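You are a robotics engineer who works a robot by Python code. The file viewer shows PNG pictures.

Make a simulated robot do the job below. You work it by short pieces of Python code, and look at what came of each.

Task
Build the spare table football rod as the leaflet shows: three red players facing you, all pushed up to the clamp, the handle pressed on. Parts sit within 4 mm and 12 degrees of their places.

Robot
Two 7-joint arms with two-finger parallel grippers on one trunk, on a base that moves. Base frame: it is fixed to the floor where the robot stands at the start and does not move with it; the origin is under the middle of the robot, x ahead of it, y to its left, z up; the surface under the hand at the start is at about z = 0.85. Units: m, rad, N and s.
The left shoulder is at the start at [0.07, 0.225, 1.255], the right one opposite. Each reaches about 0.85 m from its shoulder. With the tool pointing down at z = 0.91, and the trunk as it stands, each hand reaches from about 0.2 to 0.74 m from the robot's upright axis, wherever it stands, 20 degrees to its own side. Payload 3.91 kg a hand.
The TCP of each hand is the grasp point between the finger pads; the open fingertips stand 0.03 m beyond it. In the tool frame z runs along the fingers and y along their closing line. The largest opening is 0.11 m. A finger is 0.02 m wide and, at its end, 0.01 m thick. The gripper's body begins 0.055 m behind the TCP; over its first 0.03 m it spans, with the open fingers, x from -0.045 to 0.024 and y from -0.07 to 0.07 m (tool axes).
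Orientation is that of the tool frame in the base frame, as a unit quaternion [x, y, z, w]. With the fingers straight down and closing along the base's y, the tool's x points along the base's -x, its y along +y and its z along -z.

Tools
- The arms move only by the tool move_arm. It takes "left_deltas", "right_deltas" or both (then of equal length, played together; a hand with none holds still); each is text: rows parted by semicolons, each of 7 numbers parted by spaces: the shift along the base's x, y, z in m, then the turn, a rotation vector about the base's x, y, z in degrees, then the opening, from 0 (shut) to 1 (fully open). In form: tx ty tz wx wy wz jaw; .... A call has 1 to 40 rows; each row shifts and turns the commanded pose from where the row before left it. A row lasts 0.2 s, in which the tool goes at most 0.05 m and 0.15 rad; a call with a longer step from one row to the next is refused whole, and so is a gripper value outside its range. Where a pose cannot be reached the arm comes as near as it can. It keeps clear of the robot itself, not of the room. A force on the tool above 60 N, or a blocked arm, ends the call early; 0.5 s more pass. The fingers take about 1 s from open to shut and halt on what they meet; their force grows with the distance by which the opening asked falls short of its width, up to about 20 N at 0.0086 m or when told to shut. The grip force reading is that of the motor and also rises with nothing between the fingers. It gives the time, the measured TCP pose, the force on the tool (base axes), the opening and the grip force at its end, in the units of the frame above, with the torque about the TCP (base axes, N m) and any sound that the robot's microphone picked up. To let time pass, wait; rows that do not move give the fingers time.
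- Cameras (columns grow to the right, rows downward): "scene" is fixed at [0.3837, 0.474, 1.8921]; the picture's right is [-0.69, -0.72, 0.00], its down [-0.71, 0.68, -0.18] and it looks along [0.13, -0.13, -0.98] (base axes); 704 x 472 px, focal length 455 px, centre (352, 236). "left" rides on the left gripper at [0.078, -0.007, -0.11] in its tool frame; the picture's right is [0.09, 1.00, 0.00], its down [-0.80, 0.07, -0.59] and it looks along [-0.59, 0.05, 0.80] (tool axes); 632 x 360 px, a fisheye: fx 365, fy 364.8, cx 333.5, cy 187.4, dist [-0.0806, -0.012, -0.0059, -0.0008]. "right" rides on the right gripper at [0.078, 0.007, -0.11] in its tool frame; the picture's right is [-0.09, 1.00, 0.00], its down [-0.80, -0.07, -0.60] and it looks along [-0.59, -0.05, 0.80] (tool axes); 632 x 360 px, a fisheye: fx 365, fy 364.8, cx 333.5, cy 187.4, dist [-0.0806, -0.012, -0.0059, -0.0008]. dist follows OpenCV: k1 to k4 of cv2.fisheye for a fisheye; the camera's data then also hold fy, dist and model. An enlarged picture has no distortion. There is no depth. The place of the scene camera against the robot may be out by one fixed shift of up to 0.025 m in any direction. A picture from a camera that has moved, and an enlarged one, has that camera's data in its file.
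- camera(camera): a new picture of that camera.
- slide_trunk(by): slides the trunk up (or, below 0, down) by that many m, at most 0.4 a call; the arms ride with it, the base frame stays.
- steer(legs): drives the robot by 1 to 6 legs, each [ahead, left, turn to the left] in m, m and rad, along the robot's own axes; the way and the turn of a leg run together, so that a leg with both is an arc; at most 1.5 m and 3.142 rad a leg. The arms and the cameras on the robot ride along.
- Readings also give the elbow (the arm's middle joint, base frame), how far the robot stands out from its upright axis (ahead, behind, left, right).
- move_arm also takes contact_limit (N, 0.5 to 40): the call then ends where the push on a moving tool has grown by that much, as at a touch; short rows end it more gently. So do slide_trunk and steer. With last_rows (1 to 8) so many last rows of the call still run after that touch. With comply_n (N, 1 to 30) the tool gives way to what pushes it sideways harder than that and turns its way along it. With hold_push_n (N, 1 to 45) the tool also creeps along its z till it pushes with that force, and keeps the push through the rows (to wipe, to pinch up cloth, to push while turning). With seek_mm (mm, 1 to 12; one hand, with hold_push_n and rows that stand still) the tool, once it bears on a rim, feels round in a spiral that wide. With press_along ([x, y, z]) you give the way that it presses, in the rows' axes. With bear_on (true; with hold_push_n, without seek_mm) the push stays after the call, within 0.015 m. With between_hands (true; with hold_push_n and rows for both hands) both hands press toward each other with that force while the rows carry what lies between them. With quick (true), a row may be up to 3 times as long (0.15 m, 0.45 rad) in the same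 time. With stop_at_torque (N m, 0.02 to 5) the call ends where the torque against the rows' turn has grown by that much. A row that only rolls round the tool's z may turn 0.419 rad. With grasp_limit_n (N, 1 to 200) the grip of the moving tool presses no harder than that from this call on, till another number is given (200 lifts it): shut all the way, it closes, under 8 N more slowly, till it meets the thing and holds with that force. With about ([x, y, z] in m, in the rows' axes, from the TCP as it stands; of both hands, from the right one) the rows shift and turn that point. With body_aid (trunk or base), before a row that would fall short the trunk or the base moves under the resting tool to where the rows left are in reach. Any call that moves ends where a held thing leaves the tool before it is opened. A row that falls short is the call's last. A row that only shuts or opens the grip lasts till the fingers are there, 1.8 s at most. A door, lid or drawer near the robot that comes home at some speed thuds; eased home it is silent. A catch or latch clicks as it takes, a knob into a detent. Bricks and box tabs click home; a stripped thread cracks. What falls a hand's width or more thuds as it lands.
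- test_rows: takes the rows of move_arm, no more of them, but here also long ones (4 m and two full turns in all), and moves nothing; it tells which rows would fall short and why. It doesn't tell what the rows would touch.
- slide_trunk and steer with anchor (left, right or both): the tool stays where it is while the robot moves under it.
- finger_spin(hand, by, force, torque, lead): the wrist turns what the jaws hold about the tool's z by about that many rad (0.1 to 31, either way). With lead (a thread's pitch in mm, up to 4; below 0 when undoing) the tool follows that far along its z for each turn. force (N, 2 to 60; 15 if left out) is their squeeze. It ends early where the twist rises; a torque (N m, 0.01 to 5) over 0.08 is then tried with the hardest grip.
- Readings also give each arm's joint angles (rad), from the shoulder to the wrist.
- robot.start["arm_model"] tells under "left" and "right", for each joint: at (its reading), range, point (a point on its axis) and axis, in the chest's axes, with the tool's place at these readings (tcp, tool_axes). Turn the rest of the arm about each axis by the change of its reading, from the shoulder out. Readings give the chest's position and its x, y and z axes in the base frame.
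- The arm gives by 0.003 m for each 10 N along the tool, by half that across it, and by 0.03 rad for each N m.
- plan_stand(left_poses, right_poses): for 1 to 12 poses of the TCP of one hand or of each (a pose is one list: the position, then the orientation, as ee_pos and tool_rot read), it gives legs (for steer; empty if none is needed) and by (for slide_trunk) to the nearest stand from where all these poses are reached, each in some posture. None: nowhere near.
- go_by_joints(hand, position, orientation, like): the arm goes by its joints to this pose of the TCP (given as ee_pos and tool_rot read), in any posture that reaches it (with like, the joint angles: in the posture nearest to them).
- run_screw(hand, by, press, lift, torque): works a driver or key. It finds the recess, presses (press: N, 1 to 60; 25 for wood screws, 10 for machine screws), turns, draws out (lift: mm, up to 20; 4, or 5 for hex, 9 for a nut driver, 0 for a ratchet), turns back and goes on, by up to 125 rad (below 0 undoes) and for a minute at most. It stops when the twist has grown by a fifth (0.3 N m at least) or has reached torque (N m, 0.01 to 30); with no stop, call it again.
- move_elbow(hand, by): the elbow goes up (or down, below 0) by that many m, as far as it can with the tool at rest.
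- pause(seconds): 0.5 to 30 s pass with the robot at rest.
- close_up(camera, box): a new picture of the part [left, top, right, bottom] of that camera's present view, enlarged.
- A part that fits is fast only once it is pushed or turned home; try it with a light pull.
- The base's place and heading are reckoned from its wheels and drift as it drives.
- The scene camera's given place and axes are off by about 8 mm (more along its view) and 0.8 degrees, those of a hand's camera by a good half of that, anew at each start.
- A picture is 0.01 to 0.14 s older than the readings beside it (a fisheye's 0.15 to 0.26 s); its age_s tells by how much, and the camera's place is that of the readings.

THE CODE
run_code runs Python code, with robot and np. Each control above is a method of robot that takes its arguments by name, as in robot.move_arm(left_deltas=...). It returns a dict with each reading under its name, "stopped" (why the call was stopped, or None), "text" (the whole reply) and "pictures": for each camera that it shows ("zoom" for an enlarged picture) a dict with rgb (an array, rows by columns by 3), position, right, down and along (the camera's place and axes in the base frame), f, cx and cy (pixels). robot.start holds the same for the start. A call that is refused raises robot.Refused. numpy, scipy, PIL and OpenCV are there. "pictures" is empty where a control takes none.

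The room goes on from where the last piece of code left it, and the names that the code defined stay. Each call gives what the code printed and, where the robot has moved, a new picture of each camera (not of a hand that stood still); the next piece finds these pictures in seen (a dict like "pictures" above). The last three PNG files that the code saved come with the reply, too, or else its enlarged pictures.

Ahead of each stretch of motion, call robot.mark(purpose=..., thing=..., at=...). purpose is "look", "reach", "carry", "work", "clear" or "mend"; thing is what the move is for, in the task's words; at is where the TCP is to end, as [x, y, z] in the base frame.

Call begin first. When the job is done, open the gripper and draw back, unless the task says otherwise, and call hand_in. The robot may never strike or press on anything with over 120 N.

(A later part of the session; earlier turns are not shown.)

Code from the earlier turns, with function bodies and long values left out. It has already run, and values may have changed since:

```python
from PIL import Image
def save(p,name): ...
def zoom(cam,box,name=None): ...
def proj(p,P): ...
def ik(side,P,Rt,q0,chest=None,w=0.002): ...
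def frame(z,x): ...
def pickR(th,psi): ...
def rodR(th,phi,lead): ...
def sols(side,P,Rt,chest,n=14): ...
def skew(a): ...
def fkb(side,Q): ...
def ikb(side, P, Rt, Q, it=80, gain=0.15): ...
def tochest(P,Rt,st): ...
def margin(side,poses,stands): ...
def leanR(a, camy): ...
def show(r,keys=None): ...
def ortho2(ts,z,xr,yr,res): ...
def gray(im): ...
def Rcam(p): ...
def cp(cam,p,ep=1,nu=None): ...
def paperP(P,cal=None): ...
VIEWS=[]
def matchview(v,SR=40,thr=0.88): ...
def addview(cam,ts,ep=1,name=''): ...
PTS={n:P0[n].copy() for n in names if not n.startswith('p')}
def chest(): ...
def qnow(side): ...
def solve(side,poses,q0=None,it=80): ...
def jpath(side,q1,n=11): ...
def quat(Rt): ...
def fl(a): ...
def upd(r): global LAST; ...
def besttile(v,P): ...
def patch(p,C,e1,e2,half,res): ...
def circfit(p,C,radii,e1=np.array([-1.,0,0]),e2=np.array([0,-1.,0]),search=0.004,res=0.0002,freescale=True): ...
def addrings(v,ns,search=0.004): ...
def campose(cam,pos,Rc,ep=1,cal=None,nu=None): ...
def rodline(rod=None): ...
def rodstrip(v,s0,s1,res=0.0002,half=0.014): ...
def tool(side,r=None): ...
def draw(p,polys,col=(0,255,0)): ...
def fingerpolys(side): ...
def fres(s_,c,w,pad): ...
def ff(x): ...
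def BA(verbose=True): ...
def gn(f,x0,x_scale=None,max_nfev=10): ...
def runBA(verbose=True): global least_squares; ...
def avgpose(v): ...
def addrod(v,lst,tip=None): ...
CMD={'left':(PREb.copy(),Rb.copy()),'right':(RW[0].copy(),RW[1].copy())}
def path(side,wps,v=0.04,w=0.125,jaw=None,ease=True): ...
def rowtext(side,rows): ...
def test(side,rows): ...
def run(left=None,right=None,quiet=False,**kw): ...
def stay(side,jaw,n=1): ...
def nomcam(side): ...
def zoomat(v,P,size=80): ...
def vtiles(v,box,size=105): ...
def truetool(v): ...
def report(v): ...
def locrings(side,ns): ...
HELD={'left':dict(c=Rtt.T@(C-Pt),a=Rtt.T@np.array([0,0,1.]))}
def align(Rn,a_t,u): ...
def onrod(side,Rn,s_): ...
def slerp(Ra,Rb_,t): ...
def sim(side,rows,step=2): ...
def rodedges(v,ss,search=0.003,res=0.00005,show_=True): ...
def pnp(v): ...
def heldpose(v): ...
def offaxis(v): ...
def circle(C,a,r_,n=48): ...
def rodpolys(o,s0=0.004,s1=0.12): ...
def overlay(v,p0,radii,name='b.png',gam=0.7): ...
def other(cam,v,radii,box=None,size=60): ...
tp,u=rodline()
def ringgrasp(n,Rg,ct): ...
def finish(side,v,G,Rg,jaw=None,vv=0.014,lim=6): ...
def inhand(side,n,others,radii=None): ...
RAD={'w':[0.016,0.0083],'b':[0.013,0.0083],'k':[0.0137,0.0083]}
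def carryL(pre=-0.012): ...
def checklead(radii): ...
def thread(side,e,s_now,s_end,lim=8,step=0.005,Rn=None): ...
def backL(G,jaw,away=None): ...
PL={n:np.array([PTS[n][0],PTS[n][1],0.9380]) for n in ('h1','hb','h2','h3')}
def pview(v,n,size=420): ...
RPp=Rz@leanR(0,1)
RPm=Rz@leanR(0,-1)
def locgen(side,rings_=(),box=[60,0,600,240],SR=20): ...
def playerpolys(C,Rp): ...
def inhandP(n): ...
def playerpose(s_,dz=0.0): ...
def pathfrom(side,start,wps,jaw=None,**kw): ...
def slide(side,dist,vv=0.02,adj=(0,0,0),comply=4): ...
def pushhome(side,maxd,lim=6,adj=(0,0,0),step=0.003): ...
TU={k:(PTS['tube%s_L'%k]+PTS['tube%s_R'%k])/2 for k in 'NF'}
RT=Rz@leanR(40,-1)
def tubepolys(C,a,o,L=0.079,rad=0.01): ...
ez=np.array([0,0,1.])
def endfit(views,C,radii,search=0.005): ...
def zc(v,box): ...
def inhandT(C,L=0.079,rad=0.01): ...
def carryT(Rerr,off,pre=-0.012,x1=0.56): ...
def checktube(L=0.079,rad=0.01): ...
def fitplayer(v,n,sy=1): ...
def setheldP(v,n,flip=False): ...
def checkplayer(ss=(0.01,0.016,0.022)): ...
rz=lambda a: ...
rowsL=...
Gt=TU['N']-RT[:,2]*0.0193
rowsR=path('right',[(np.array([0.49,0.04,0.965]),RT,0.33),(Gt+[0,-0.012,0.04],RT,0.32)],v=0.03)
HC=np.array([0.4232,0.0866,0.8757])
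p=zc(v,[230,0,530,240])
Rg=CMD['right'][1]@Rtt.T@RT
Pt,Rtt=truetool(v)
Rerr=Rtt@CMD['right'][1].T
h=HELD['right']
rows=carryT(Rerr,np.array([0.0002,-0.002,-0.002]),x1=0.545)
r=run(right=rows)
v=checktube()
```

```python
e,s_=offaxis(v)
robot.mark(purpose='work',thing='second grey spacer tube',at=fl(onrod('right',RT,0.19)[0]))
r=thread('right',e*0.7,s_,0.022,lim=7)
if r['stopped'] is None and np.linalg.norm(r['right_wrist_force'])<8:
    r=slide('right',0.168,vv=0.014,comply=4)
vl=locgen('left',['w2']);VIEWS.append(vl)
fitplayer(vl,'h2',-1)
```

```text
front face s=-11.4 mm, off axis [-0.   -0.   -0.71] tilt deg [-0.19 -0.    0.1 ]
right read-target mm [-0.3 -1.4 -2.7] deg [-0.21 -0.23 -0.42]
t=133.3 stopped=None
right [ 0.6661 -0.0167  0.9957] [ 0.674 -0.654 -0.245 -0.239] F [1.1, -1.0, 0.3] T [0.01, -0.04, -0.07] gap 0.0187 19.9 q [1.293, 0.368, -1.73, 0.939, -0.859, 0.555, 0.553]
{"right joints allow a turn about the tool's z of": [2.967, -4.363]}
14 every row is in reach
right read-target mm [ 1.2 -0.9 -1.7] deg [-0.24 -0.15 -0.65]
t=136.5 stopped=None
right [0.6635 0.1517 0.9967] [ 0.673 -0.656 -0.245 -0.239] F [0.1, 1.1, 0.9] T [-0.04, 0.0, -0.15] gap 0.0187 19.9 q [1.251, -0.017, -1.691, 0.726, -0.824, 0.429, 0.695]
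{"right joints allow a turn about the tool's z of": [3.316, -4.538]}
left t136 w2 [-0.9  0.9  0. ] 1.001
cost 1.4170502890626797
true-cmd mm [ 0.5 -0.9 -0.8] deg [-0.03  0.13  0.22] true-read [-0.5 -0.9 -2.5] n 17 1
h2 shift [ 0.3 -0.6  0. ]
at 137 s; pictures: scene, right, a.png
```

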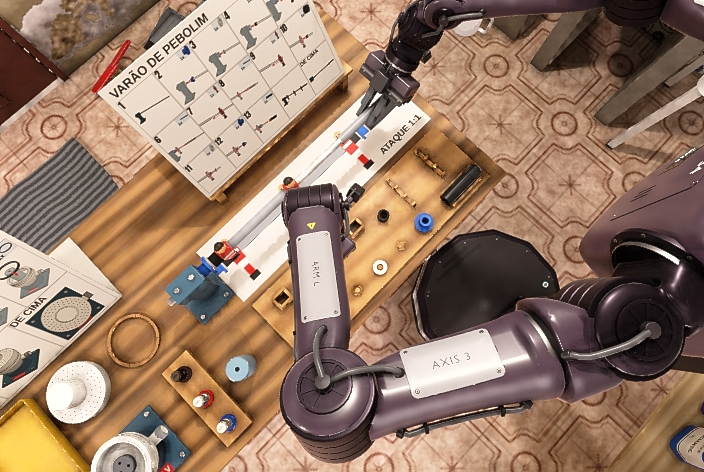

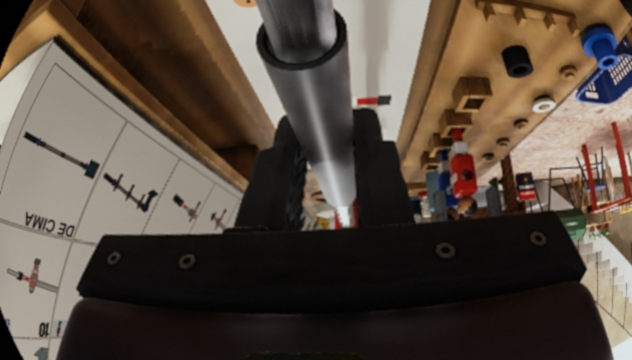

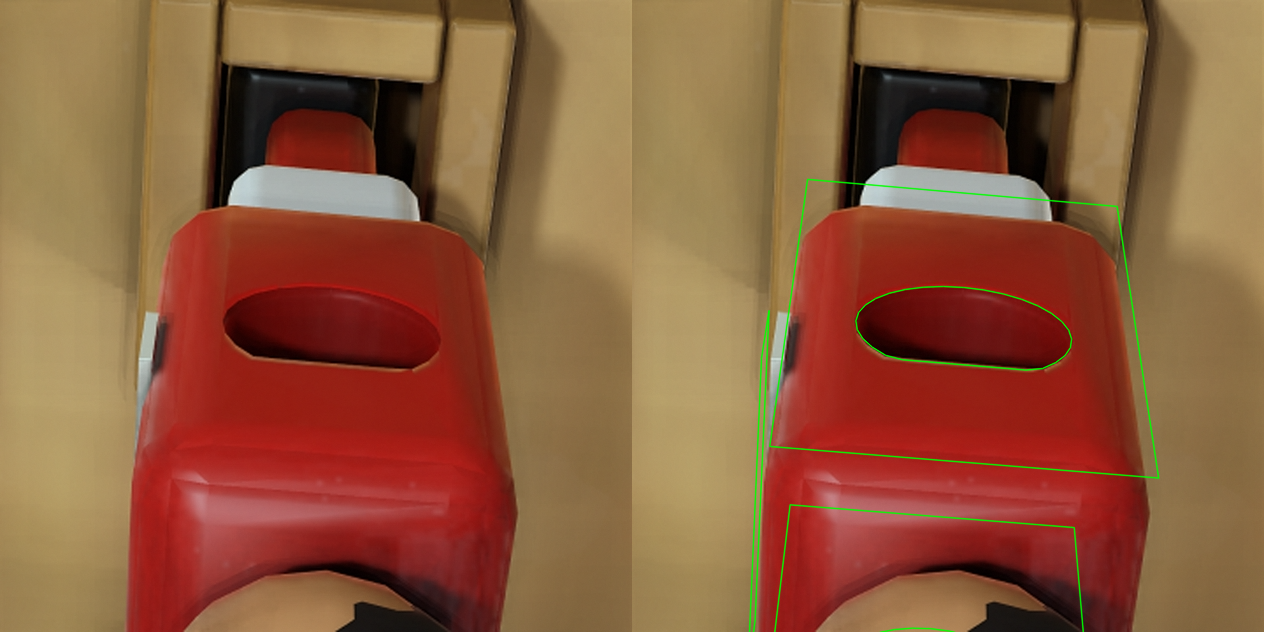

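```python
P0,R0=CMD['right']
robot.mark(purpose='clear',thing='second grey spacer tube',at=[0.53,-0.12,1.0])
r=run(right=stay('right',0.37),quiet=True)
rowsR=path('right',[(P0+[0,-0.02,0.045],R0,0.37),(np.array([0.60,0.0,1.045]),RT,0.37),(np.array([0.53,-0.12,1.0]),RT,0.37)],v=0.042)
Gp=PL['h2']+[0,0,0.005]
Pt,Rtt=truetool(vl);Rg=CMD['left'][1]@Rtt.T@RPm;err=Pt-CMD['left'][0]
rowsL=path('left',[(Gp-err+[0,0,-0.0005],Rg,0.42)],v=0.015)
rowsL+=[rowsL[-1]]+[(rowsL[-1][0],rowsL[-1][1],0.0)]*5
robot.mark(purpose='reach',thing='third red player',at=fl(Gp))
r=run(left=rowsL,right=rowsR)
v,p=inhandP('h2')
```

```text
right read-target mm [-2.5 -0.2 -0.4] deg [0. 0. 0.]
{"right joints allow a turn about the tool's z of": [3.316, -4.538]}
left read-target mm [ 1.5 -1.9  0. ] deg [-0.03  0.29 -0.07]
right read-target mm [-0.6 -1.6 -1.5] deg [0.13 0.04 0.14]
t=141.3 stopped=None
left [0.5218 0.4078 0.943 ] [ 0.714 -0.7   -0.001  0.001] F [0.1, 0.0, -0.3] T [-0.02, 0.01, 0.0] gap 0.0246 20.4 q [1.473, 1.159, -2.119, 1.705, -0.939, -0.12, -2.517]
right [ 0.5294 -0.1216  0.9985] [ 0.673 -0.655 -0.246 -0.239] F [0.4, -0.2, 0.0] T [0.03, 0.05, 0.02] gap 0.0408 0.1 q [1.141, 0.955, -1.595, 1.59, -0.867, 0.37, 0.496]
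{"left joints allow a turn about the tool's z of": [0.524, -5.585], "right joints allow a turn about the tool's z of": [2.618, -3.84]}
cost 3.609969974308481
true-cmd mm [ 0.7 -2.3  0.5] deg [ 0.01  0.24 -0.01] true-read [-0.7 -0.4  0.5] n 13 0
centre in tool [-0.0015  0.0002  0.0058]
at 141 s; pictures: scene, right, left, a.png
```

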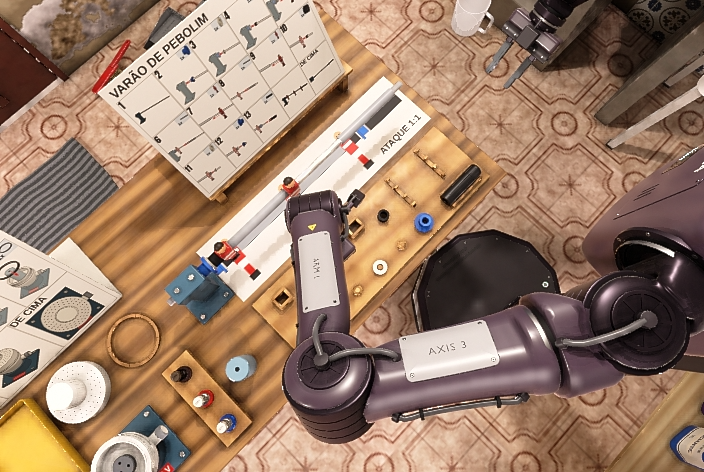

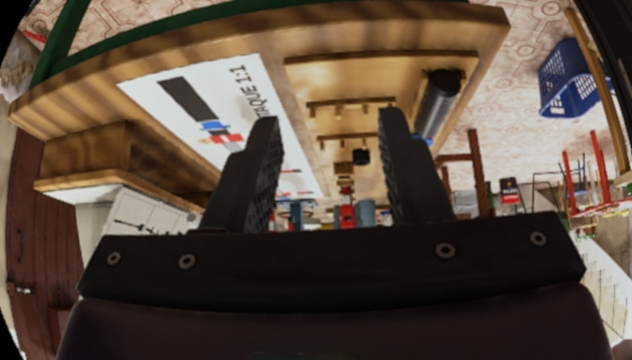

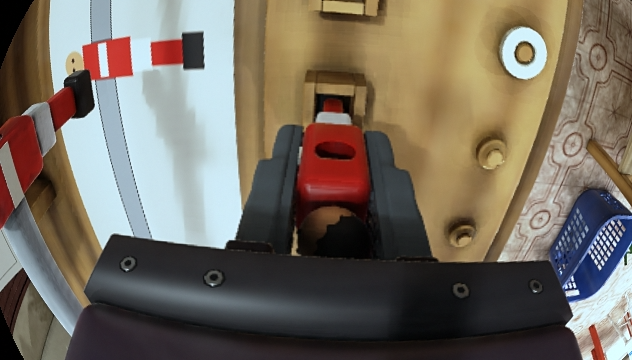

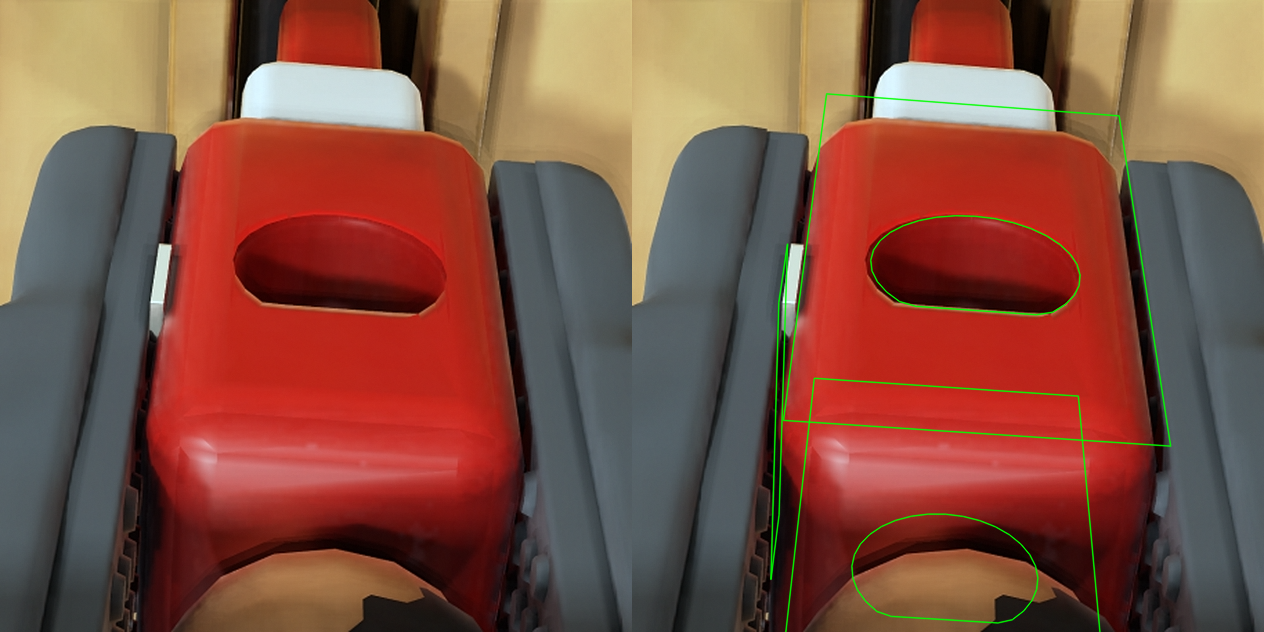

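```python
setheldP(v,'h2')
Pt,Rtt=truetool(v)
Pp,Rp=playerpose(-0.012,0.0002);Pp=Pp-np.array([0.0008,-0.001,-0.0025])
P0,R0=CMD['left']
Rp=Rp@(Rtt.T@R0)   # keep the hand's own small error
lift=[(P0+[0,0,0.015],R0,0.0),(P0+[0,0,0.043],R0,0.0)]
rows=lift+pathfrom('left',lift[-1],[(np.array([0.535,0.37,1.003]),rz(20)@R0),(np.array([0.565,0.23,1.005]),rz(95)@R0),(np.array([0.598,0.08,1.0]),rz(165)@R0),(np.array([0.635,0.026,0.995]),Rp),(Pp,Rp)],v=0.042,w=0.143)
test('left',rows);sim('left',rows,3)
```

```text
{'c': array([ 0.0125, -0.0002,  0.0058]), 'a': array([ 1.    ,  0.    , -0.0006]), 'Rp': array([[ 0.    ,  1.    , -0.0006],
       [ 1.    ,  0.    ,  0.    ],
       [ 0.    , -0.0006, -1.    ]])}
26 rows: every row is in reach
0 [0.52  0.41  0.958] lowest [0.491 0.399 0.928] [ 1.47  1.19 -2.07  1.72 -0.98 -0.12 -2.53] 0.000 elbow [0.33 0.55 1.38] wrist [0.52 0.41 1.15]
3 [0.53  0.385 0.999] lowest [0.503 0.369 0.969] [ 1.5   1.19 -1.96  1.79 -1.13 -0.12 -2.24] 0.000 elbow [0.33 0.55 1.39] wrist [0.53 0.39 1.19]
6 [0.543 0.339 1.004] lowest [0.525 0.313 0.974] [ 1.49  1.06 -1.93  1.78 -1.16 -0.12 -1.7 ] 0.000 elbow [0.36 0.53 1.38] wrist [0.54 0.34 1.19]
9 [0.552 0.295 1.005] lowest [0.547 0.264 0.975] [ 1.5   0.93 -1.93  1.76 -1.17 -0.12 -1.16] 0.000 elbow [0.39 0.5  1.38] wrist [0.55 0.29 1.19]
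12 [0.561 0.249 1.005] lowest [0.569 0.219 0.975] [ 1.52  0.79 -1.95  1.71 -1.16 -0.09 -0.64] 0.000 elbow [0.42 0.47 1.38] wrist [0.56 0.25 1.19]
15 [0.57  0.202 1.005] lowest [0.59  0.178 0.975] [ 1.53  0.64 -1.96  1.64 -1.16 -0.06 -0.12] 0.000 elbow [0.44 0.43 1.39] wrist [0.57 0.2  1.19]
18 [0.579 0.155 1.003] lowest [0.607 0.141 0.973] [ 1.54  0.48 -1.98  1.55 -1.15 -0.02  0.37] 0.000 elbow [0.46 0.39 1.39] wrist [0.58 0.15 1.19]
21 [0.592 0.099 1.001] lowest [0.624 0.098 0.971] [ 1.53  0.29 -1.98  1.39 -1.15  0.04  0.84] 0.000 elbow [0.47 0.33 1.38] wrist [0.59 0.1  1.19]
24 [0.645 0.027 0.994] lowest [0.674 0.037 0.964] [ 1.47 -0.06 -2.02  0.86 -1.16  0.21  1.09] 0.000 elbow [0.47 0.23 1.36] wrist [0.65 0.03 1.18]
25 [0.665 0.032 0.991] lowest [0.694 0.043 0.961] [ 1.46 -0.11 -2.07  0.72 -1.15  0.29  1.03] 0.000 elbow [0.46 0.21 1.36] wrist [0.67 0.03 1.18]
at 141 s; pictures: scene
```

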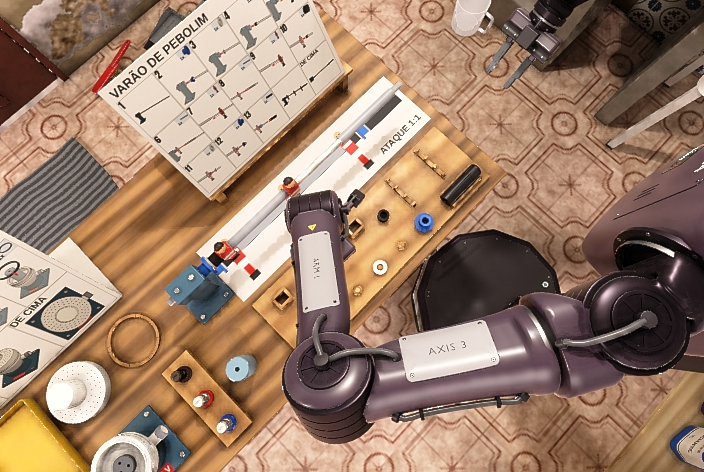

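```python
robot.mark(purpose='carry',thing='third red player',at=fl(playerpose(0.158)[0]))
r=run(left=rows)
v,e,s_,pr=checkplayer()
```

```text
left read-target mm [ 2.1 -2.4  1. ] deg [ 0.11 -0.48  0.03]
t=147.7 stopped=None
left [0.6668 0.0296 0.9919] [0.698 0.716 0.002 0.001] F [-0.2, -0.1, -0.9] T [0.0, -0.03, -0.03] gap 0.0246 20.4 q [1.356, -0.089, -1.738, 0.625, -1.304, -0.012, 0.845]
{"left joints allow a turn about the tool's z of": [4.363, -2.443]}
cost 0.777369608181215
true-cmd mm [ 2.5 -3.  -0.7] deg [ 0.14 -0.39  0.1 ] true-read [ 0.4 -0.6 -1.7] n 7 0
front face s=-14.0 mm, off axis [1.6  0.04 2.04] tilt deg [0.14 0.   0.11]
s 0.010 mid 0.55 width 14.00 (exp 14.03)
s 0.016 mid 0.35 width 13.80 (exp 14.03)
s 0.022 mid 0.32 width 13.75 (exp 14.03)
7.06647848867223
true-cmd mm [ 2.9 -2.8 -0.1] deg [ 0.16 -0.28  0.1 ] true-read [ 0.8 -0.4 -1.1] n 7 0
front face s=-13.9 mm, off axis [1.99 0.05 2.63] tilt deg [0.17 0.   0.11]
roll deg [ 0.1692 -0.0346  0.1082]
true-cmd mm [-0.5 -2.6 -2.6] deg [ 0.21 -0.03 -0.1 ] true-read [ 0.1 -1.4 -1.1] n 34 0
at 148 s; pictures: scene, left, a.png, b.png
```

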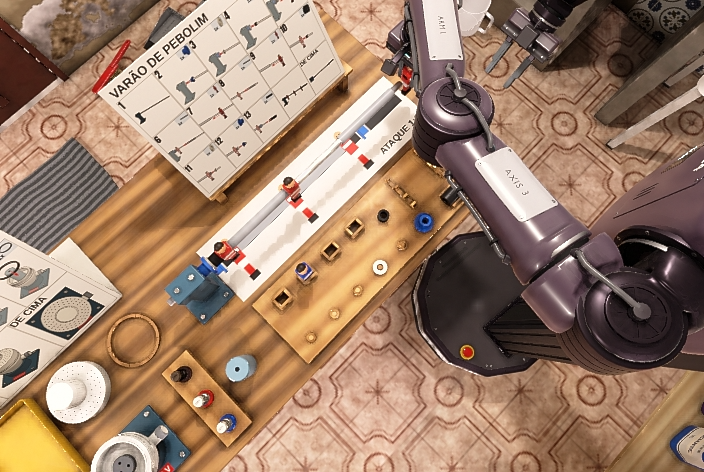

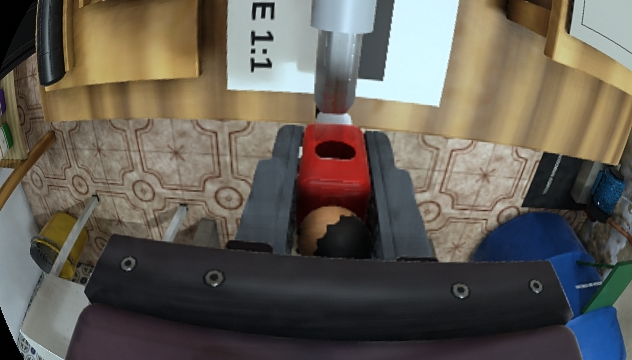

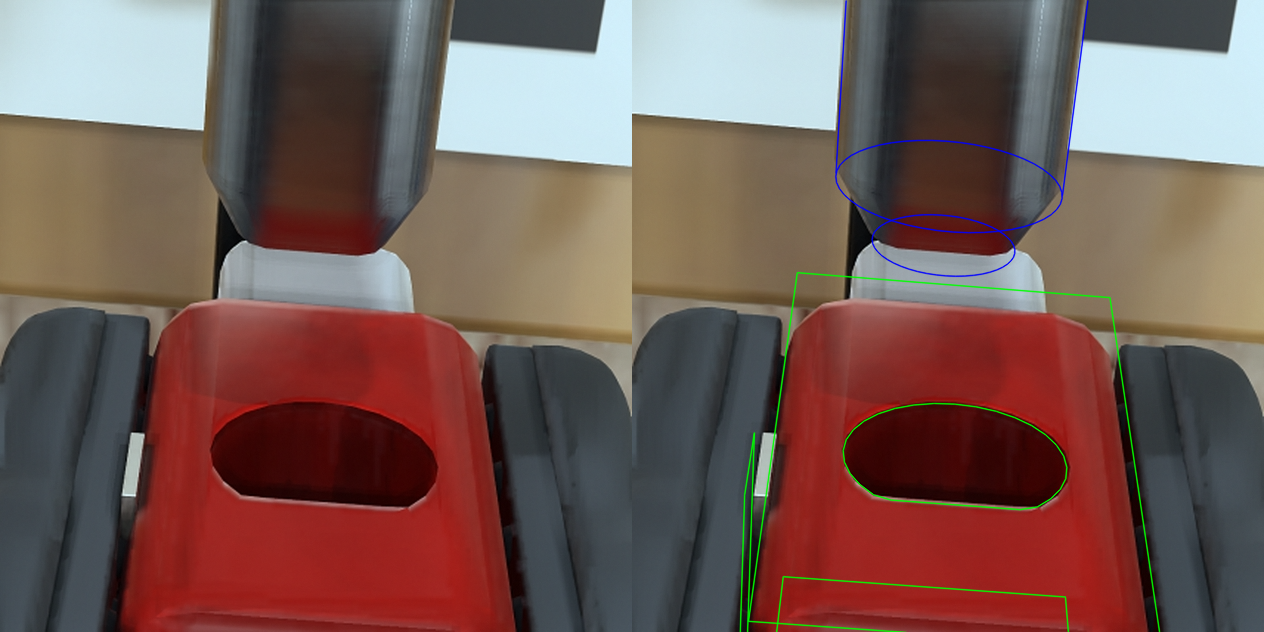

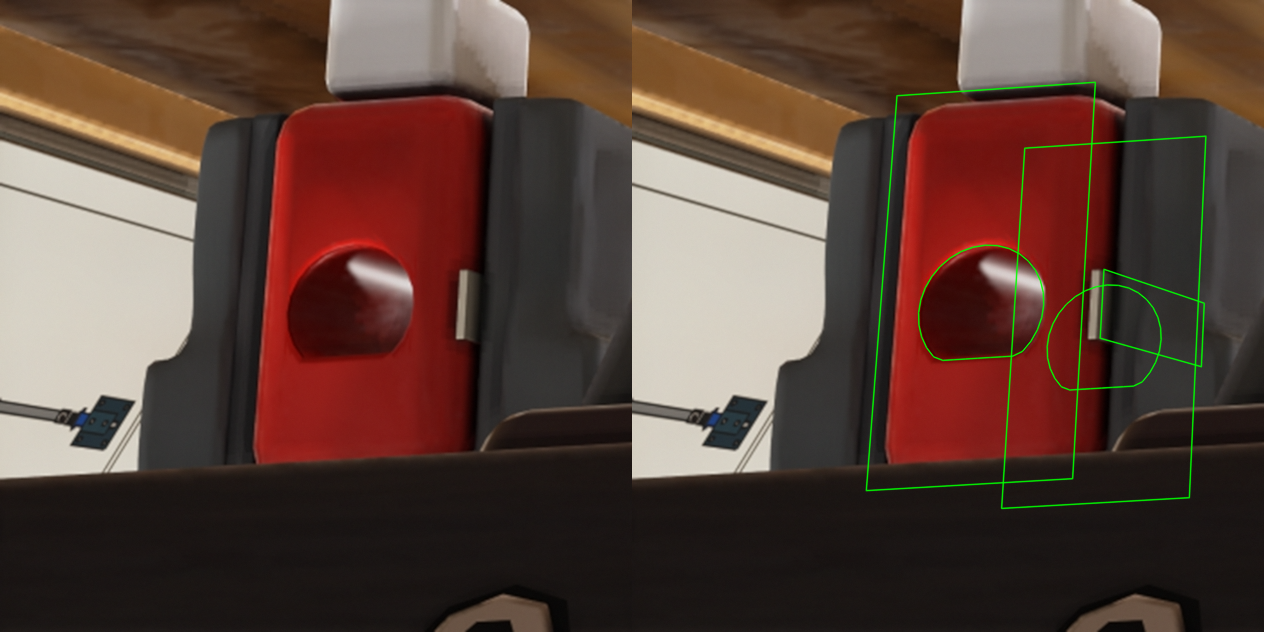

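```python
robot.mark(purpose='work',thing='third red player',at=fl(playerpose(0.158)[0]))
r=thread('left',np.array([0.0019,0,0.0024]),s_,0.03,lim=8)
F_=np.array(r['left_wrist_force'])
if r['stopped'] is None and np.linalg.norm(F_)<9:
    r=slide('left',0.112,adj=(F_[0]*1.2e-4,0,F_[2]*1.2e-4))
    r=pushhome('left',0.024,6)
    v=locgen('left');offaxis(v)
    save(zoom('scene',[180,150,330,290]),'a.png')
```

```text
left read-target mm [ 1.7 -1.6  0.8] deg [ 0.11 -0.48  0.03]
t=149.9 stopped=None
left [0.6634 0.0742 0.9893] [0.698 0.716 0.002 0.001] F [0.9, -0.1, 2.0] T [0.0, 0.02, -0.01] gap 0.0246 20.1 q [1.351, 0.099, -1.705, 0.853, -1.302, -0.068, 0.874]
{"left joints allow a turn about the tool's z of": [4.363, -2.443]}
7 every row is in reach
left read-target mm [ 0.7 -1.7  1.2] deg [ 0.11 -0.48  0.03]
t=151.7 stopped=None
left [0.6598 0.1861 0.9899] [0.698 0.716 0.002 0.001] F [5.0, -0.3, 1.5] T [0.02, -0.03, -0.01] gap 0.0246 20.5 q [1.344, 0.445, -1.679, 1.141, -1.292, -0.106, 0.808]
{"left joints allow a turn about the tool's z of": [4.189, -2.269]}
left read-target mm [ 0.3 -8.3 -1.2] deg [-0.16 -0.   -0.  ]
t=153.8 stopped=stopped in row 8 (left hand): the force on the tool changed by as much as was asked; the commanded pose now lies on the row's line, as far along as the tool got
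left [0.6595 0.2018 0.9887] [0.698 0.716 0.001 0.002] F [6.1, -2.3, -1.2] T [-0.02, 0.0, -0.01] gap 0.0246 20.4 q [1.342, 0.487, -1.674, 1.169, -1.288, -0.106, 0.789]
{"left joints allow a turn about the tool's z of": [4.189, -2.269]}
cost 0.6786904834194581
true-cmd mm [ 0.8 -1.  -0.7] deg [-0.09  0.07 -0.02] true-read [ 0.8 -1.  -0.7] n 10 0
front face s=157.9 mm, off axis [-0.97 -0.02 -0.19] tilt deg [-0.14 -0.    0.02]
at 154 s; pictures: scene, left, a.png
```

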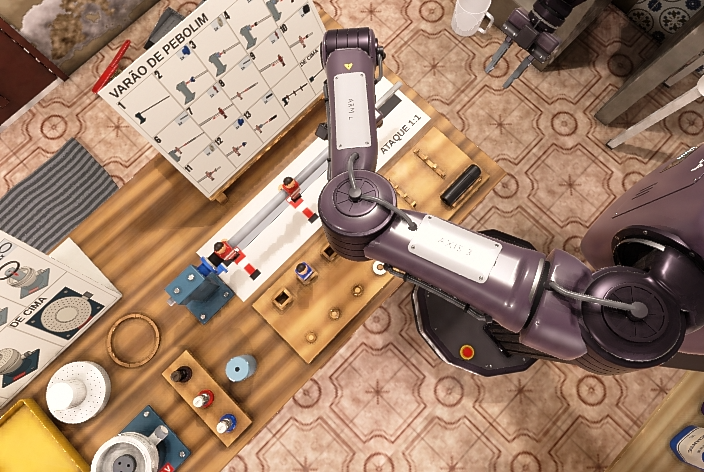

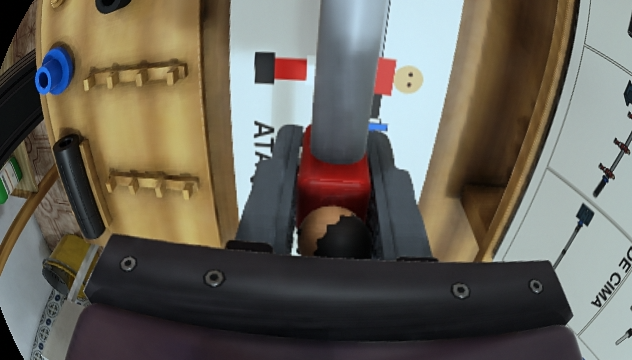

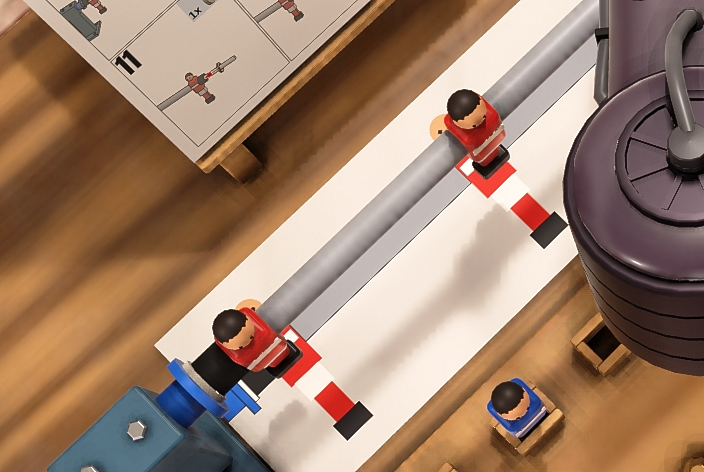

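```python
qs=qnow('right')
ps=[];lab=[]
for n in ('k2','w2','b2'):
    for psi in (0,25,50,75):
        Rg=pickR(40,psi);ps.append((PTS[n]-Rg[:,2]*0.021,Rg));lab.append((n,psi))
for ph in (30,50,70,90):
    for y in (0.03,0.175):
        Rg=rodR(40,ph,False);ps.append((np.array([0.664,y,0.982])-Rg[:,2]*0.021,Rg));lab.append((ph,y))
Q,e_,m_,pts=solve('right',ps)
for a in zip(lab,Q,e_,m_,pts): print(a[0],a[1].round(2),'%.4f %.2f'%(a[2],a[3]),'elbow',a[4][3].round(2),'wrist',a[4][5].round(2))
Q,e_,m_,pts=solve('left',[(np.array(P),RPp) for P in ([0.40,0.60,1.08],[0.42,0.62,1.06],[0.38,0.64,1.05])],q0=qnow('left'),it=30)
for a in zip(Q,e_,m_,pts): print(a[0].round(2),'%.4f %.2f'%(a[1],a[2]),'elbow',a[3][3].round(2),'wrist',a[3][5].round(2))
```

```text
('k2', 0) [ 0.62 -0.31 -1.79  0.99  0.06 -1.25 -1.49] 0.0000 0.10 elbow [ 0.31 -0.07  1.17] wrist [0.36 0.27 1.04]
('k2', 25) [ 0.67 -0.1  -1.76  1.21  0.02 -0.99 -1.81] 0.0000 0.30 elbow [ 0.32 -0.13  1.16] wrist [0.37 0.21 1.04]
('k2', 50) [ 0.73  0.02 -1.7   1.28 -0.21 -0.66 -2.02] 0.0000 0.42 elbow [ 0.34 -0.16  1.17] wrist [0.41 0.16 1.04]
('k2', 75) [ 0.87  0.02 -1.73  1.18 -0.43 -0.26 -2.18] 0.0000 0.42 elbow [ 0.37 -0.17  1.2 ] wrist [0.46 0.14 1.04]
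('w2', 0) [ 0.44 -0.4  -1.94  0.68  0.18 -1.27 -1.51] 0.2032 0.00 elbow [ 0.26 -0.04  1.15] wrist [0.31 0.26 0.96]
('w2', 25) [ 0.47 -0.4  -1.86  0.92  0.25 -1.01 -1.97] 0.0000 0.01 elbow [ 0.27 -0.04  1.16] wrist [0.29 0.3  1.03]
('w2', 50) [ 0.53 -0.22 -1.73  1.1  -0.02 -0.76 -2.19] 0.0000 0.18 elbow [ 0.29 -0.09  1.15] wrist [0.33 0.25 1.03]
('w2', 75) [ 0.67 -0.19 -1.7   1.07 -0.37 -0.44 -2.29] 0.0000 0.21 elbow [ 0.32 -0.1   1.17] wrist [0.38 0.22 1.03]
('b2', 0) [ 0.69 -0.1  -1.94  1.41 -0.03 -1.46 -1.25] 0.0000 0.31 elbow [ 0.33 -0.13  1.17] wrist [0.28 0.21 1.05]
('b2', 25) [ 0.71  0.09 -1.96  1.58  0.21 -1.15 -1.8 ] 0.0000 0.49 elbow [ 0.33 -0.19  1.17] wrist [0.3  0.15 1.05]
('b2', 50) [ 0.69  0.26 -1.8   1.65 -0.04 -0.81 -2.09] 0.0000 0.66 elbow [ 0.32 -0.23  1.17] wrist [0.33 0.11 1.05]
('b2', 75) [ 0.82  0.29 -1.77  1.59 -0.36 -0.44 -2.2 ] 0.0000 0.69 elbow [ 0.34 -0.24  1.2 ] wrist [0.39 0.08 1.05]
(30, 0.03) [ 0.58  0.59 -1.11  1.37 -0.23  0.2  -0.47] 0.0000 0.99 elbow [ 0.28 -0.32  1.19] wrist [ 0.55 -0.13  1.05]
(30, 0.175) [ 0.9   0.29 -1.69  1.22  0.16  0.01 -0.12] 0.0000 0.69 elbow [ 0.36 -0.25  1.21] wrist [0.55 0.01 1.05]
(50, 0.03) [ 0.74  0.58 -1.16  1.33 -0.5   0.14 -0.12] 0.0000 0.97 elbow [ 0.31 -0.32  1.21] wrist [ 0.58 -0.13  1.09]
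(50, 0.175) [ 1.02  0.28 -1.67  1.21 -0.15  0.04  0.24] 0.0000 0.68 elbow [ 0.38 -0.25  1.24] wrist [0.58 0.01 1.09]
(70, 0.03) [ 1.15  0.53 -1.69  1.22 -0.43  0.38  0.47] 0.0000 0.87 elbow [ 0.37 -0.32  1.29] wrist [ 0.62 -0.13  1.11]
(70, 0.175) [ 1.13  0.19 -1.69  1.06 -0.4   0.23  0.56] 0.0000 0.59 elbow [ 0.4  -0.22  1.27] wrist [0.62 0.01 1.11]
(90, 0.03) [ 1.26  0.36 -1.81  0.95 -0.6   0.68  0.71] 0.0000 0.76 elbow [ 0.4  -0.27  1.31] wrist [ 0.66 -0.13  1.12]
(90, 0.175) [ 1.24  0.02 -1.83  0.76 -0.53  0.59  0.87] 0.0000 0.42 elbow [ 0.42 -0.17  1.3 ] wrist [0.66 0.01 1.12]
[ 1.1   1.92 -1.45  1.86 -1.21  0.06  0.07] 0.0000 0.26 elbow [0.13 0.58 1.44] wrist [0.4  0.6  1.27]
[ 1.16  1.83 -1.53  1.71 -1.2   0.06  0.01] 0.0000 0.27 elbow [0.16 0.59 1.43] wrist [0.42 0.62 1.25]
[ 1.1   1.92 -1.58  1.73 -1.1   0.09 -0.06] 0.0000 0.37 elbow [0.13 0.58 1.44] wrist [0.38 0.64 1.24]
at 154 s; pictures: none, as the robot has not moved
```

```python
P0,R0=CMD['left']
robot.mark(purpose='clear',thing='third red player',at=[0.40,0.62,1.07])
r=run(left=stay('left',0.5),quiet=True)
rowsL=path('left',[(P0+[0,0,0.072],R0,0.5),(np.array([0.615,0.245,1.08]),RPp,0.6),(np.array([0.40,0.62,1.07]),RPp,1.0)],v=0.04)
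Rk=pickR(40,35);Gk=PTS['k2']+[0,0,-0.004]-Rk[:,2]*0.021;PRE=Gk-Rk[:,2]*0.022+[0,0,0.014]
R1=CMD['right'][1]
rowsR=path('right',[(np.array([0.49,0.06,1.01]),slerp(R1,Rk,0.5),0.42),(PRE+[-0.008,-0.025,0.04],slerp(R1,Rk,0.95),0.45),(PRE,Rk,0.45)],v=0.04,w=0.14)
test('left',rowsL);test('right',rowsR);sim('right',rowsR,2);print(np.array([a[0] for a in rowsL]).round(3))
```

```text
left read-target mm [ 1.7 -0.7  0.7] deg [0.16 0.16 0.  ]
{"left joints allow a turn about the tool's z of": [4.189, -2.269]}
16 rows: every row is in reach
19 rows: every row is in reach
0 [ 0.527 -0.11   1.002] lowest [ 0.498 -0.101  0.971] [ 1.2   0.93 -1.66  1.62 -0.84  0.34  0.5 ] 0.000 elbow [ 0.3  -0.4   1.33] wrist [ 0.53 -0.23  1.15]
2 [ 0.517 -0.069  1.006] lowest [ 0.492 -0.069  0.97 ] [ 1.25  0.87 -1.71  1.73 -0.83  0.17  0.38] 0.000 elbow [ 0.31 -0.39  1.33] wrist [ 0.52 -0.18  1.16]
4 [ 0.508 -0.029  1.009] lowest [ 0.49  -0.036  0.97 ] [ 1.29  0.78 -1.75  1.81 -0.82  0.    0.27] 0.000 elbow [ 0.34 -0.38  1.33] wrist [ 0.5  -0.12  1.17]
6 [0.499 0.012 1.01 ] lowest [ 0.49  -0.001  0.969] [ 1.32  0.66 -1.79  1.86 -0.82 -0.16  0.16] 0.000 elbow [ 0.36 -0.35  1.33] wrist [ 0.48 -0.07  1.18]
8 [0.491 0.053 1.01 ] lowest [0.492 0.036 0.97 ] [ 1.34  0.52 -1.82  1.88 -0.83 -0.32  0.04] 0.000 elbow [ 0.39 -0.32  1.33] wrist [ 0.46 -0.02  1.18]
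10 [0.483 0.095 1.008] lowest [0.475 0.081 0.967] [ 1.34  0.37 -1.86  1.86 -0.83 -0.48 -0.09] 0.000 elbow [ 0.41 -0.28  1.33] wrist [0.43 0.03 1.18]
12 [0.475 0.137 1.   ] lowest [0.477 0.12  0.96 ] [ 1.32  0.21 -1.9   1.81 -0.82 -0.62 -0.25] 0.000 elbow [ 0.42 -0.23  1.32] wrist [0.41 0.08 1.17]
14 [0.468 0.179 0.985] lowest [0.48  0.16  0.948] [ 1.27  0.07 -1.94  1.72 -0.76 -0.75 -0.49] 0.000 elbow [ 0.42 -0.19  1.3 ] wrist [0.39 0.12 1.15]
16 [0.465 0.221 0.964] lowest [0.487 0.202 0.932] [ 1.2  -0.06 -2.    1.59 -0.61 -0.85 -0.81] 0.000 elbow [ 0.41 -0.15  1.28] wrist [0.37 0.15 1.12]
18 [0.473 0.251 0.921] lowest [0.466 0.282 0.892] [ 1.07 -0.14 -2.06  1.38 -0.38 -0.84 -1.16] 0.000 elbow [ 0.4  -0.12  1.25] wrist [0.37 0.18 1.07]
[[0.66  0.202 1.008]
 [0.66  0.202 1.046]
 [0.645 0.215 1.073]
 [0.618 0.241 1.08 ]
 [0.594 0.271 1.08 ]
 [0.571 0.301 1.08 ]
 [0.548 0.332 1.08 ]
 [0.526 0.363 1.08 ]
 [0.505 0.395 1.079]
 [0.486 0.428 1.078]
 [0.467 0.462 1.078]
 [0.45  0.496 1.076]
 [0.434 0.531 1.075]
 [0.419 0.566 1.073]
 [0.406 0.602 1.071]
 [0.4   0.62  1.07 ]]
at 156 s; pictures: scene, left
```

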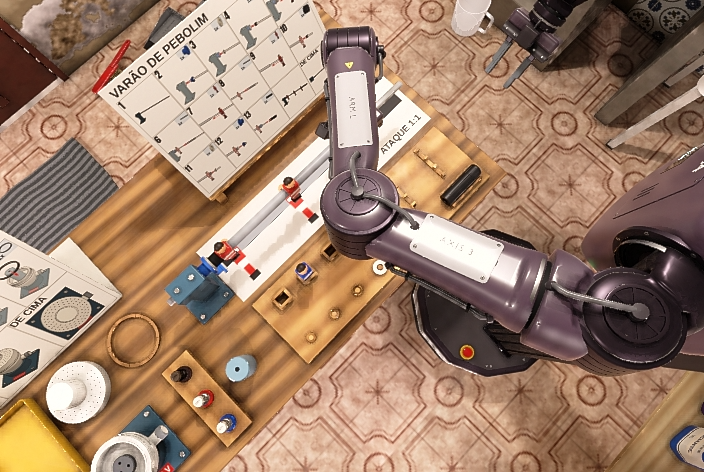

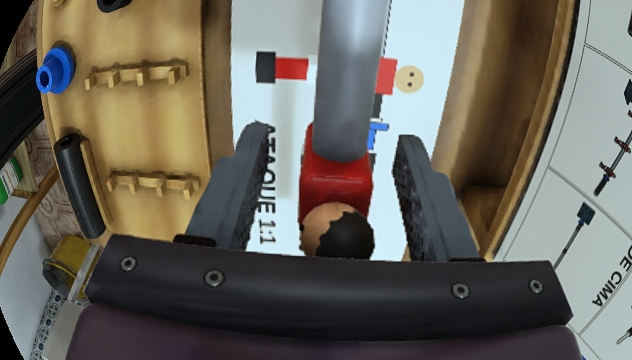

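```python
robot.mark(purpose='reach',thing='second black bumper (right hand); the left hand draws clear',at=fl(Gk))
r=run(left=rowsL,right=rowsR)
v=locgen('right',['k2','w2']);VIEWS.append(v)
```

```text
left read-target mm [ 1.5  0.4 -1.8] deg [0.08 0.24 0.12]
right read-target mm [-0.3  0.3 -2.8] deg [-0.21 -0.17  0.07]
t=161.8 stopped=None
left [0.4015 0.6204 1.0682] [ 0.698  0.717 -0.001 -0.002] F [0.1, -0.5, 0.9] T [-0.02, -0.01, -0.04] gap 0.1079 0.0 q [1.346, 1.901, -1.641, 1.784, -1.279, 0.012, -0.003]
right [0.473  0.2513 0.9182] [ 0.896  0.284  0.327 -0.101] F [0.0, 0.1, -1.0] T [0.01, 0.02, 0.0] gap 0.0494 0.0 q [1.213, -0.234, -2.204, 1.396, -0.436, -0.787, -0.892]
{"left joints allow a turn about the tool's z of": [2.967, -2.967], "right joints allow a turn about the tool's z of": [3.84, -0.349]}
right t162 k2 [-0.6 -0.5  0. ] 0.998
right t162 w2 [ 0.  -1.2  0. ] 0.987
cost 7.260268215494896
true-cmd mm [-0.4  0.5 -1.7] deg [-0.08  0.03  0.07] true-read [-0.1  0.2  1.2] n 24 2
at 162 s; pictures: scene, right, left, a.png
```

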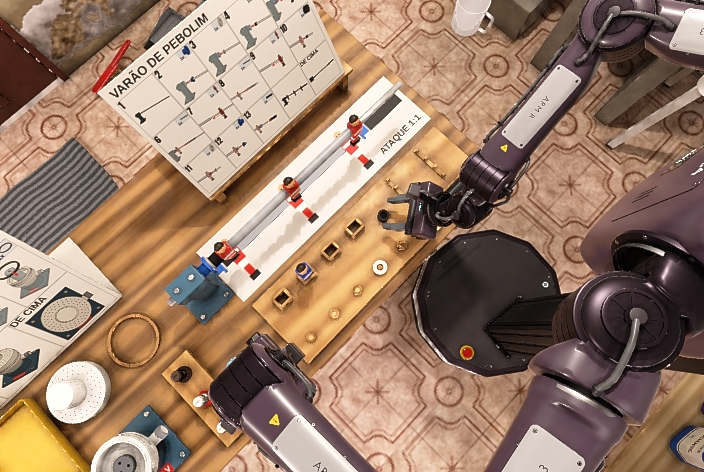

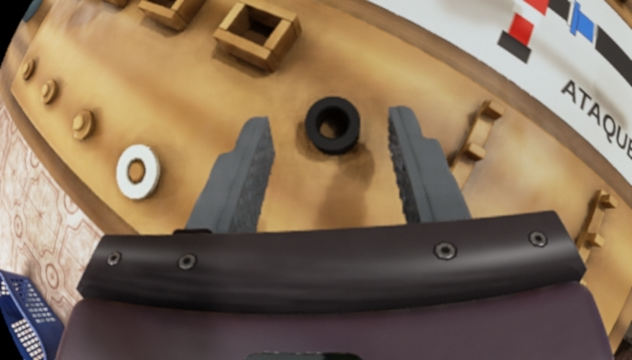

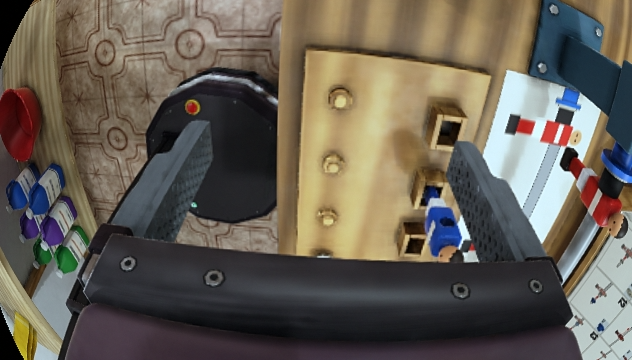

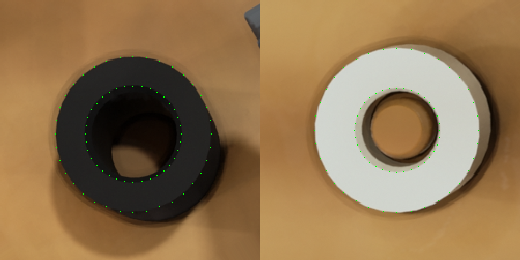

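```python
test('right',path('right',[(Gk,Rk)],v=0.014))
r=finish('right',v,Gk,Rk,jaw=0.42)
def inhandR(n,others,thick):
    v=nomcam('right');vtiles(v,[380,0,632,200],105)
    for m in [n]+others:
        dist=np.linalg.norm(PTS[m]-v['pos']);zoomat(v,PTS[m],int(np.clip(365*0.055/dist,60,140)))
    ovs=[addrings(v,others,0.005)] if others else []
    matchview(v,20);pnp(v);matchview(v,10);print(pnp(v));Pt,Rtt=report(v)
    pz=zoomat(v,PTS[n],130);p=cp('right',pz,1,v['nu']);C,k,ov2=circfit(p,PTS[n],RAD[n[0]]);print('part moved',(C-PTS[n])*1e3,k)
    a=-Rtt.T@ez;HELD['right']=dict(c=Rtt.T@(C-Pt)+a*thick,a=a,back=Rtt.T@(C-Pt));print(HELD['right'])
    save(np.hstack(ovs+[ov2]),'a.png');save(pz,'b.png');return v
v=inhandR('k2',['w2'],0.020)
```

```text
4 rows: every row is in reach
right read-target mm [-0.7 -1.2 -0.7] deg [-0.35  0.13  0.21]
{"right joints allow a turn about the tool's z of": [3.142, -0.349]}
F [0.0, 0.2, -0.2] None
right read-target mm [-0.7 -0.8 -0.6] deg [-0.21  0.06  0.24]
t=164.5 stopped=None
right [0.4846 0.2579 0.8913] [ 0.896  0.285  0.325 -0.102] F [0.5, -0.1, 0.8] T [0.03, 0.02, -0.01] gap 0.026 19.9 q [1.105, -0.23, -2.192, 1.26, -0.34, -0.75, -1.052]
{"right joints allow a turn about the tool's z of": [3.142, -0.349]}
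mean force [0.16, 0.29, 0.08]
right t164 w2 [-0.6  0.4  0. ] 0.995
3.5659818432107873
true-cmd mm [-0.6 -1.2 -1.2] deg [-0.07  0.1   0.2 ] true-read [ 0.1 -0.5 -0.6] n 21 1
part moved [ 0.7288 -0.6814  0.    ] 1.0031852636688812
{'c': array([-0.0095, -0.0003,  0.0345]), 'a': array([-0.6412, -0.    ,  0.7674]), 'back': array([ 0.0033, -0.0003,  0.0192])}
at 165 s; pictures: scene, right, a.png, b.png
```

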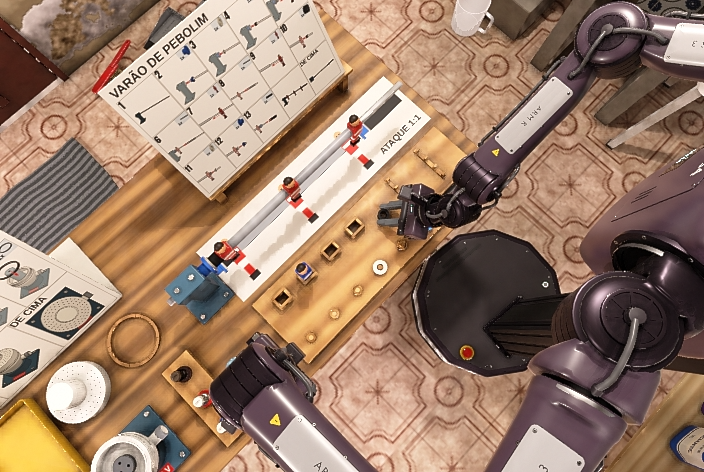

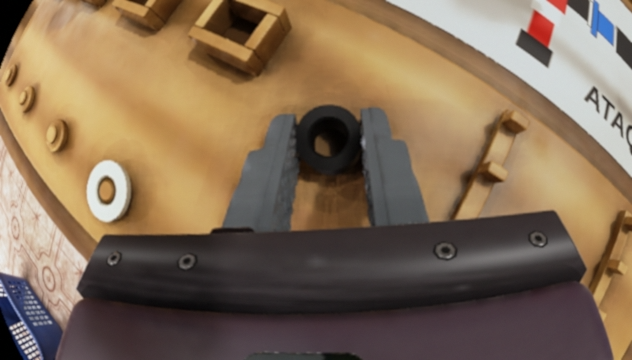

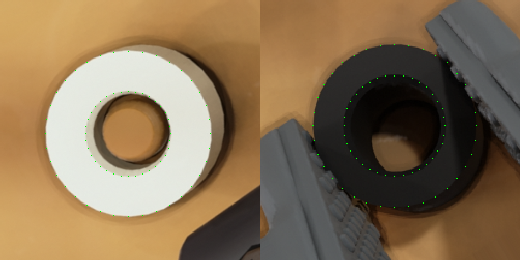

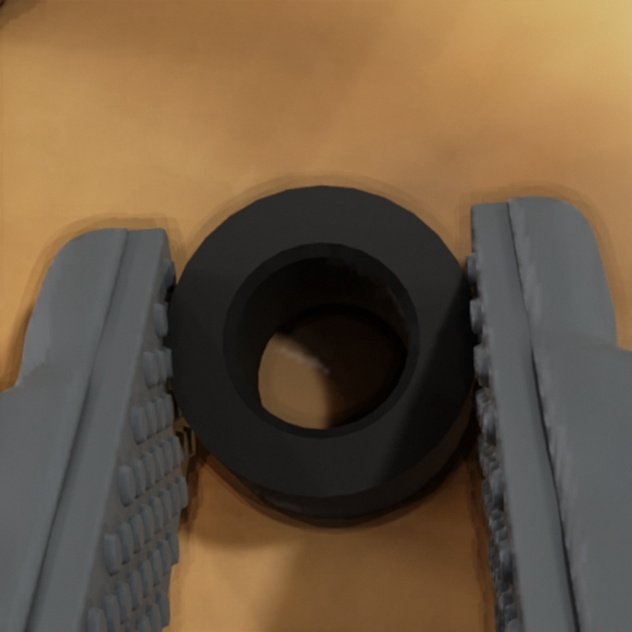

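```python
RRn=rodR(40,45,False)
def carryR(off,pre=-0.012):
    Pp,Rp=onrod('right',RRn,pre);Pp=Pp-off;P0,R0=CMD['right']
    A=P0+[0,0,0.026];B=A*0.55+Pp*0.45;B[0]-=0.02;B[2]=0.985
    return path('right',[(A,R0),(B,slerp(R0,Rp,0.5)),(Pp+[-0.035,-0.002,0.006],slerp(R0,Rp,0.92)),(Pp,Rp)],v=0.042,w=0.14)
rows=carryR(np.array([-0.0003,-0.001,-0.0015]));test('right',rows);sim('right',rows,2)
```

```text
16 rows: every row is in reach
0 [0.485 0.259 0.913] lowest [0.478 0.29  0.883] [ 1.07 -0.16 -2.07  1.32 -0.37 -0.8  -1.17] 0.000 elbow [ 0.39 -0.11  1.25] wrist [0.39 0.19 1.06]
2 [0.491 0.247 0.947] lowest [0.511 0.231 0.911] [ 1.    0.02 -1.85  1.46 -0.38 -0.79 -1.16] 0.000 elbow [ 0.39 -0.16  1.23] wrist [0.4  0.17 1.09]
4 [0.507 0.214 0.967] lowest [0.519 0.203 0.926] [ 0.93  0.19 -1.69  1.57 -0.4  -0.69 -1.07] 0.000 elbow [ 0.37 -0.21  1.22] wrist [0.43 0.12 1.11]
6 [0.528 0.174 0.979] lowest [0.533 0.168 0.936] [ 0.87  0.35 -1.55  1.63 -0.43 -0.55 -0.95] 0.000 elbow [ 0.35 -0.26  1.21] wrist [0.45 0.07 1.12]
8 [0.549 0.133 0.988] lowest [0.546 0.135 0.944] [ 0.81  0.48 -1.43  1.65 -0.44 -0.39 -0.79] 0.000 elbow [ 0.33 -0.29  1.21] wrist [0.48 0.01 1.12]
10 [0.57  0.075 0.995] lowest [0.579 0.075 0.952] [ 0.76  0.63 -1.32  1.66 -0.45 -0.19 -0.62] 0.000 elbow [ 0.3  -0.33  1.22] wrist [ 0.5  -0.06  1.11]
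12 [0.596 0.023 0.999] lowest [0.6   0.03  0.956] [ 0.71  0.71 -1.22  1.59 -0.46  0.01 -0.44] 0.000 elbow [ 0.28 -0.35  1.22] wrist [ 0.52 -0.12  1.1 ]
14 [0.639 0.01  0.998] lowest [0.637 0.025 0.957] [ 0.7   0.64 -1.15  1.41 -0.46  0.15 -0.25] 0.000 elbow [ 0.29 -0.33  1.21] wrist [ 0.56 -0.14  1.09]
15 [0.655 0.012 0.994] lowest [0.653 0.028 0.954] [ 0.72  0.59 -1.14  1.33 -0.46  0.19 -0.21] 0.000 elbow [ 0.3  -0.32  1.21] wrist [ 0.57 -0.14  1.08]
at 165 s; pictures: scene
```

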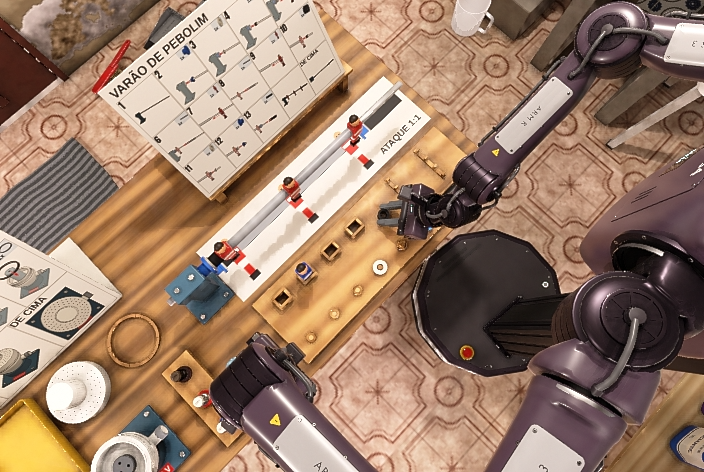

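```python
robot.mark(purpose='carry',thing='second black bumper',at=fl(onrod('right',RRn,0.13)[0]))
r=run(right=rows)
def checktrail(radii):
    v=locgen('right');e,s_=offaxis(v);C,a,Rt=heldpose(v);tp,u=rodline()
    pz=zoomat(v,C-a*0.005,100);overlay(v,pz,radii,'a.png',gam=0.6)
    full=robot.camera(camera='scene')['pictures']['scene'];uv=proj(cp('scene',full),C)[0]
    p=cp('scene',zoom('scene',[int(uv[0]-37),int(uv[1]-25),int(uv[0]+37),int(uv[1]+25)]))
    p['rgb']=draw(p,rodpolys(p['position']),(255,0,0));save(draw(p,[circle(C+a*dz,a,r_) for dz,r_ in radii]),'b.png')
    return v,e,s_
v,e,s_=checktrail([(0,0.0135),(0,0.0075),(-0.02,0.0083),(-0.02,0.0135)])
```

```text
right read-target mm [-0.2  2.2 -0.7] deg [ 0.1  -0.31  0.11]
t=168.9 stopped=None
right [0.6552 0.0139 0.9935] [ 0.712 -0.466 -0.037 -0.523] F [-0.6, 0.9, -0.5] T [-0.01, -0.02, 0.01] gap 0.026 20.3 q [0.838, 0.625, -1.372, 1.346, -0.295, 0.23, -0.082]
{"right joints allow a turn about the tool's z of": [4.014, -3.665]}
cost 4.200426728414834
true-cmd mm [ 0.  -0.5 -2.9] deg [ 0.33 -0.39  0.11] true-read [ 0.3 -2.7 -2.2] n 41 0
front face s=-11.4 mm, off axis [ 0.35  0.01 -1.11] tilt deg [0.32 0.01 0.11]
at 169 s; pictures: scene, right, a.png, b.png
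```

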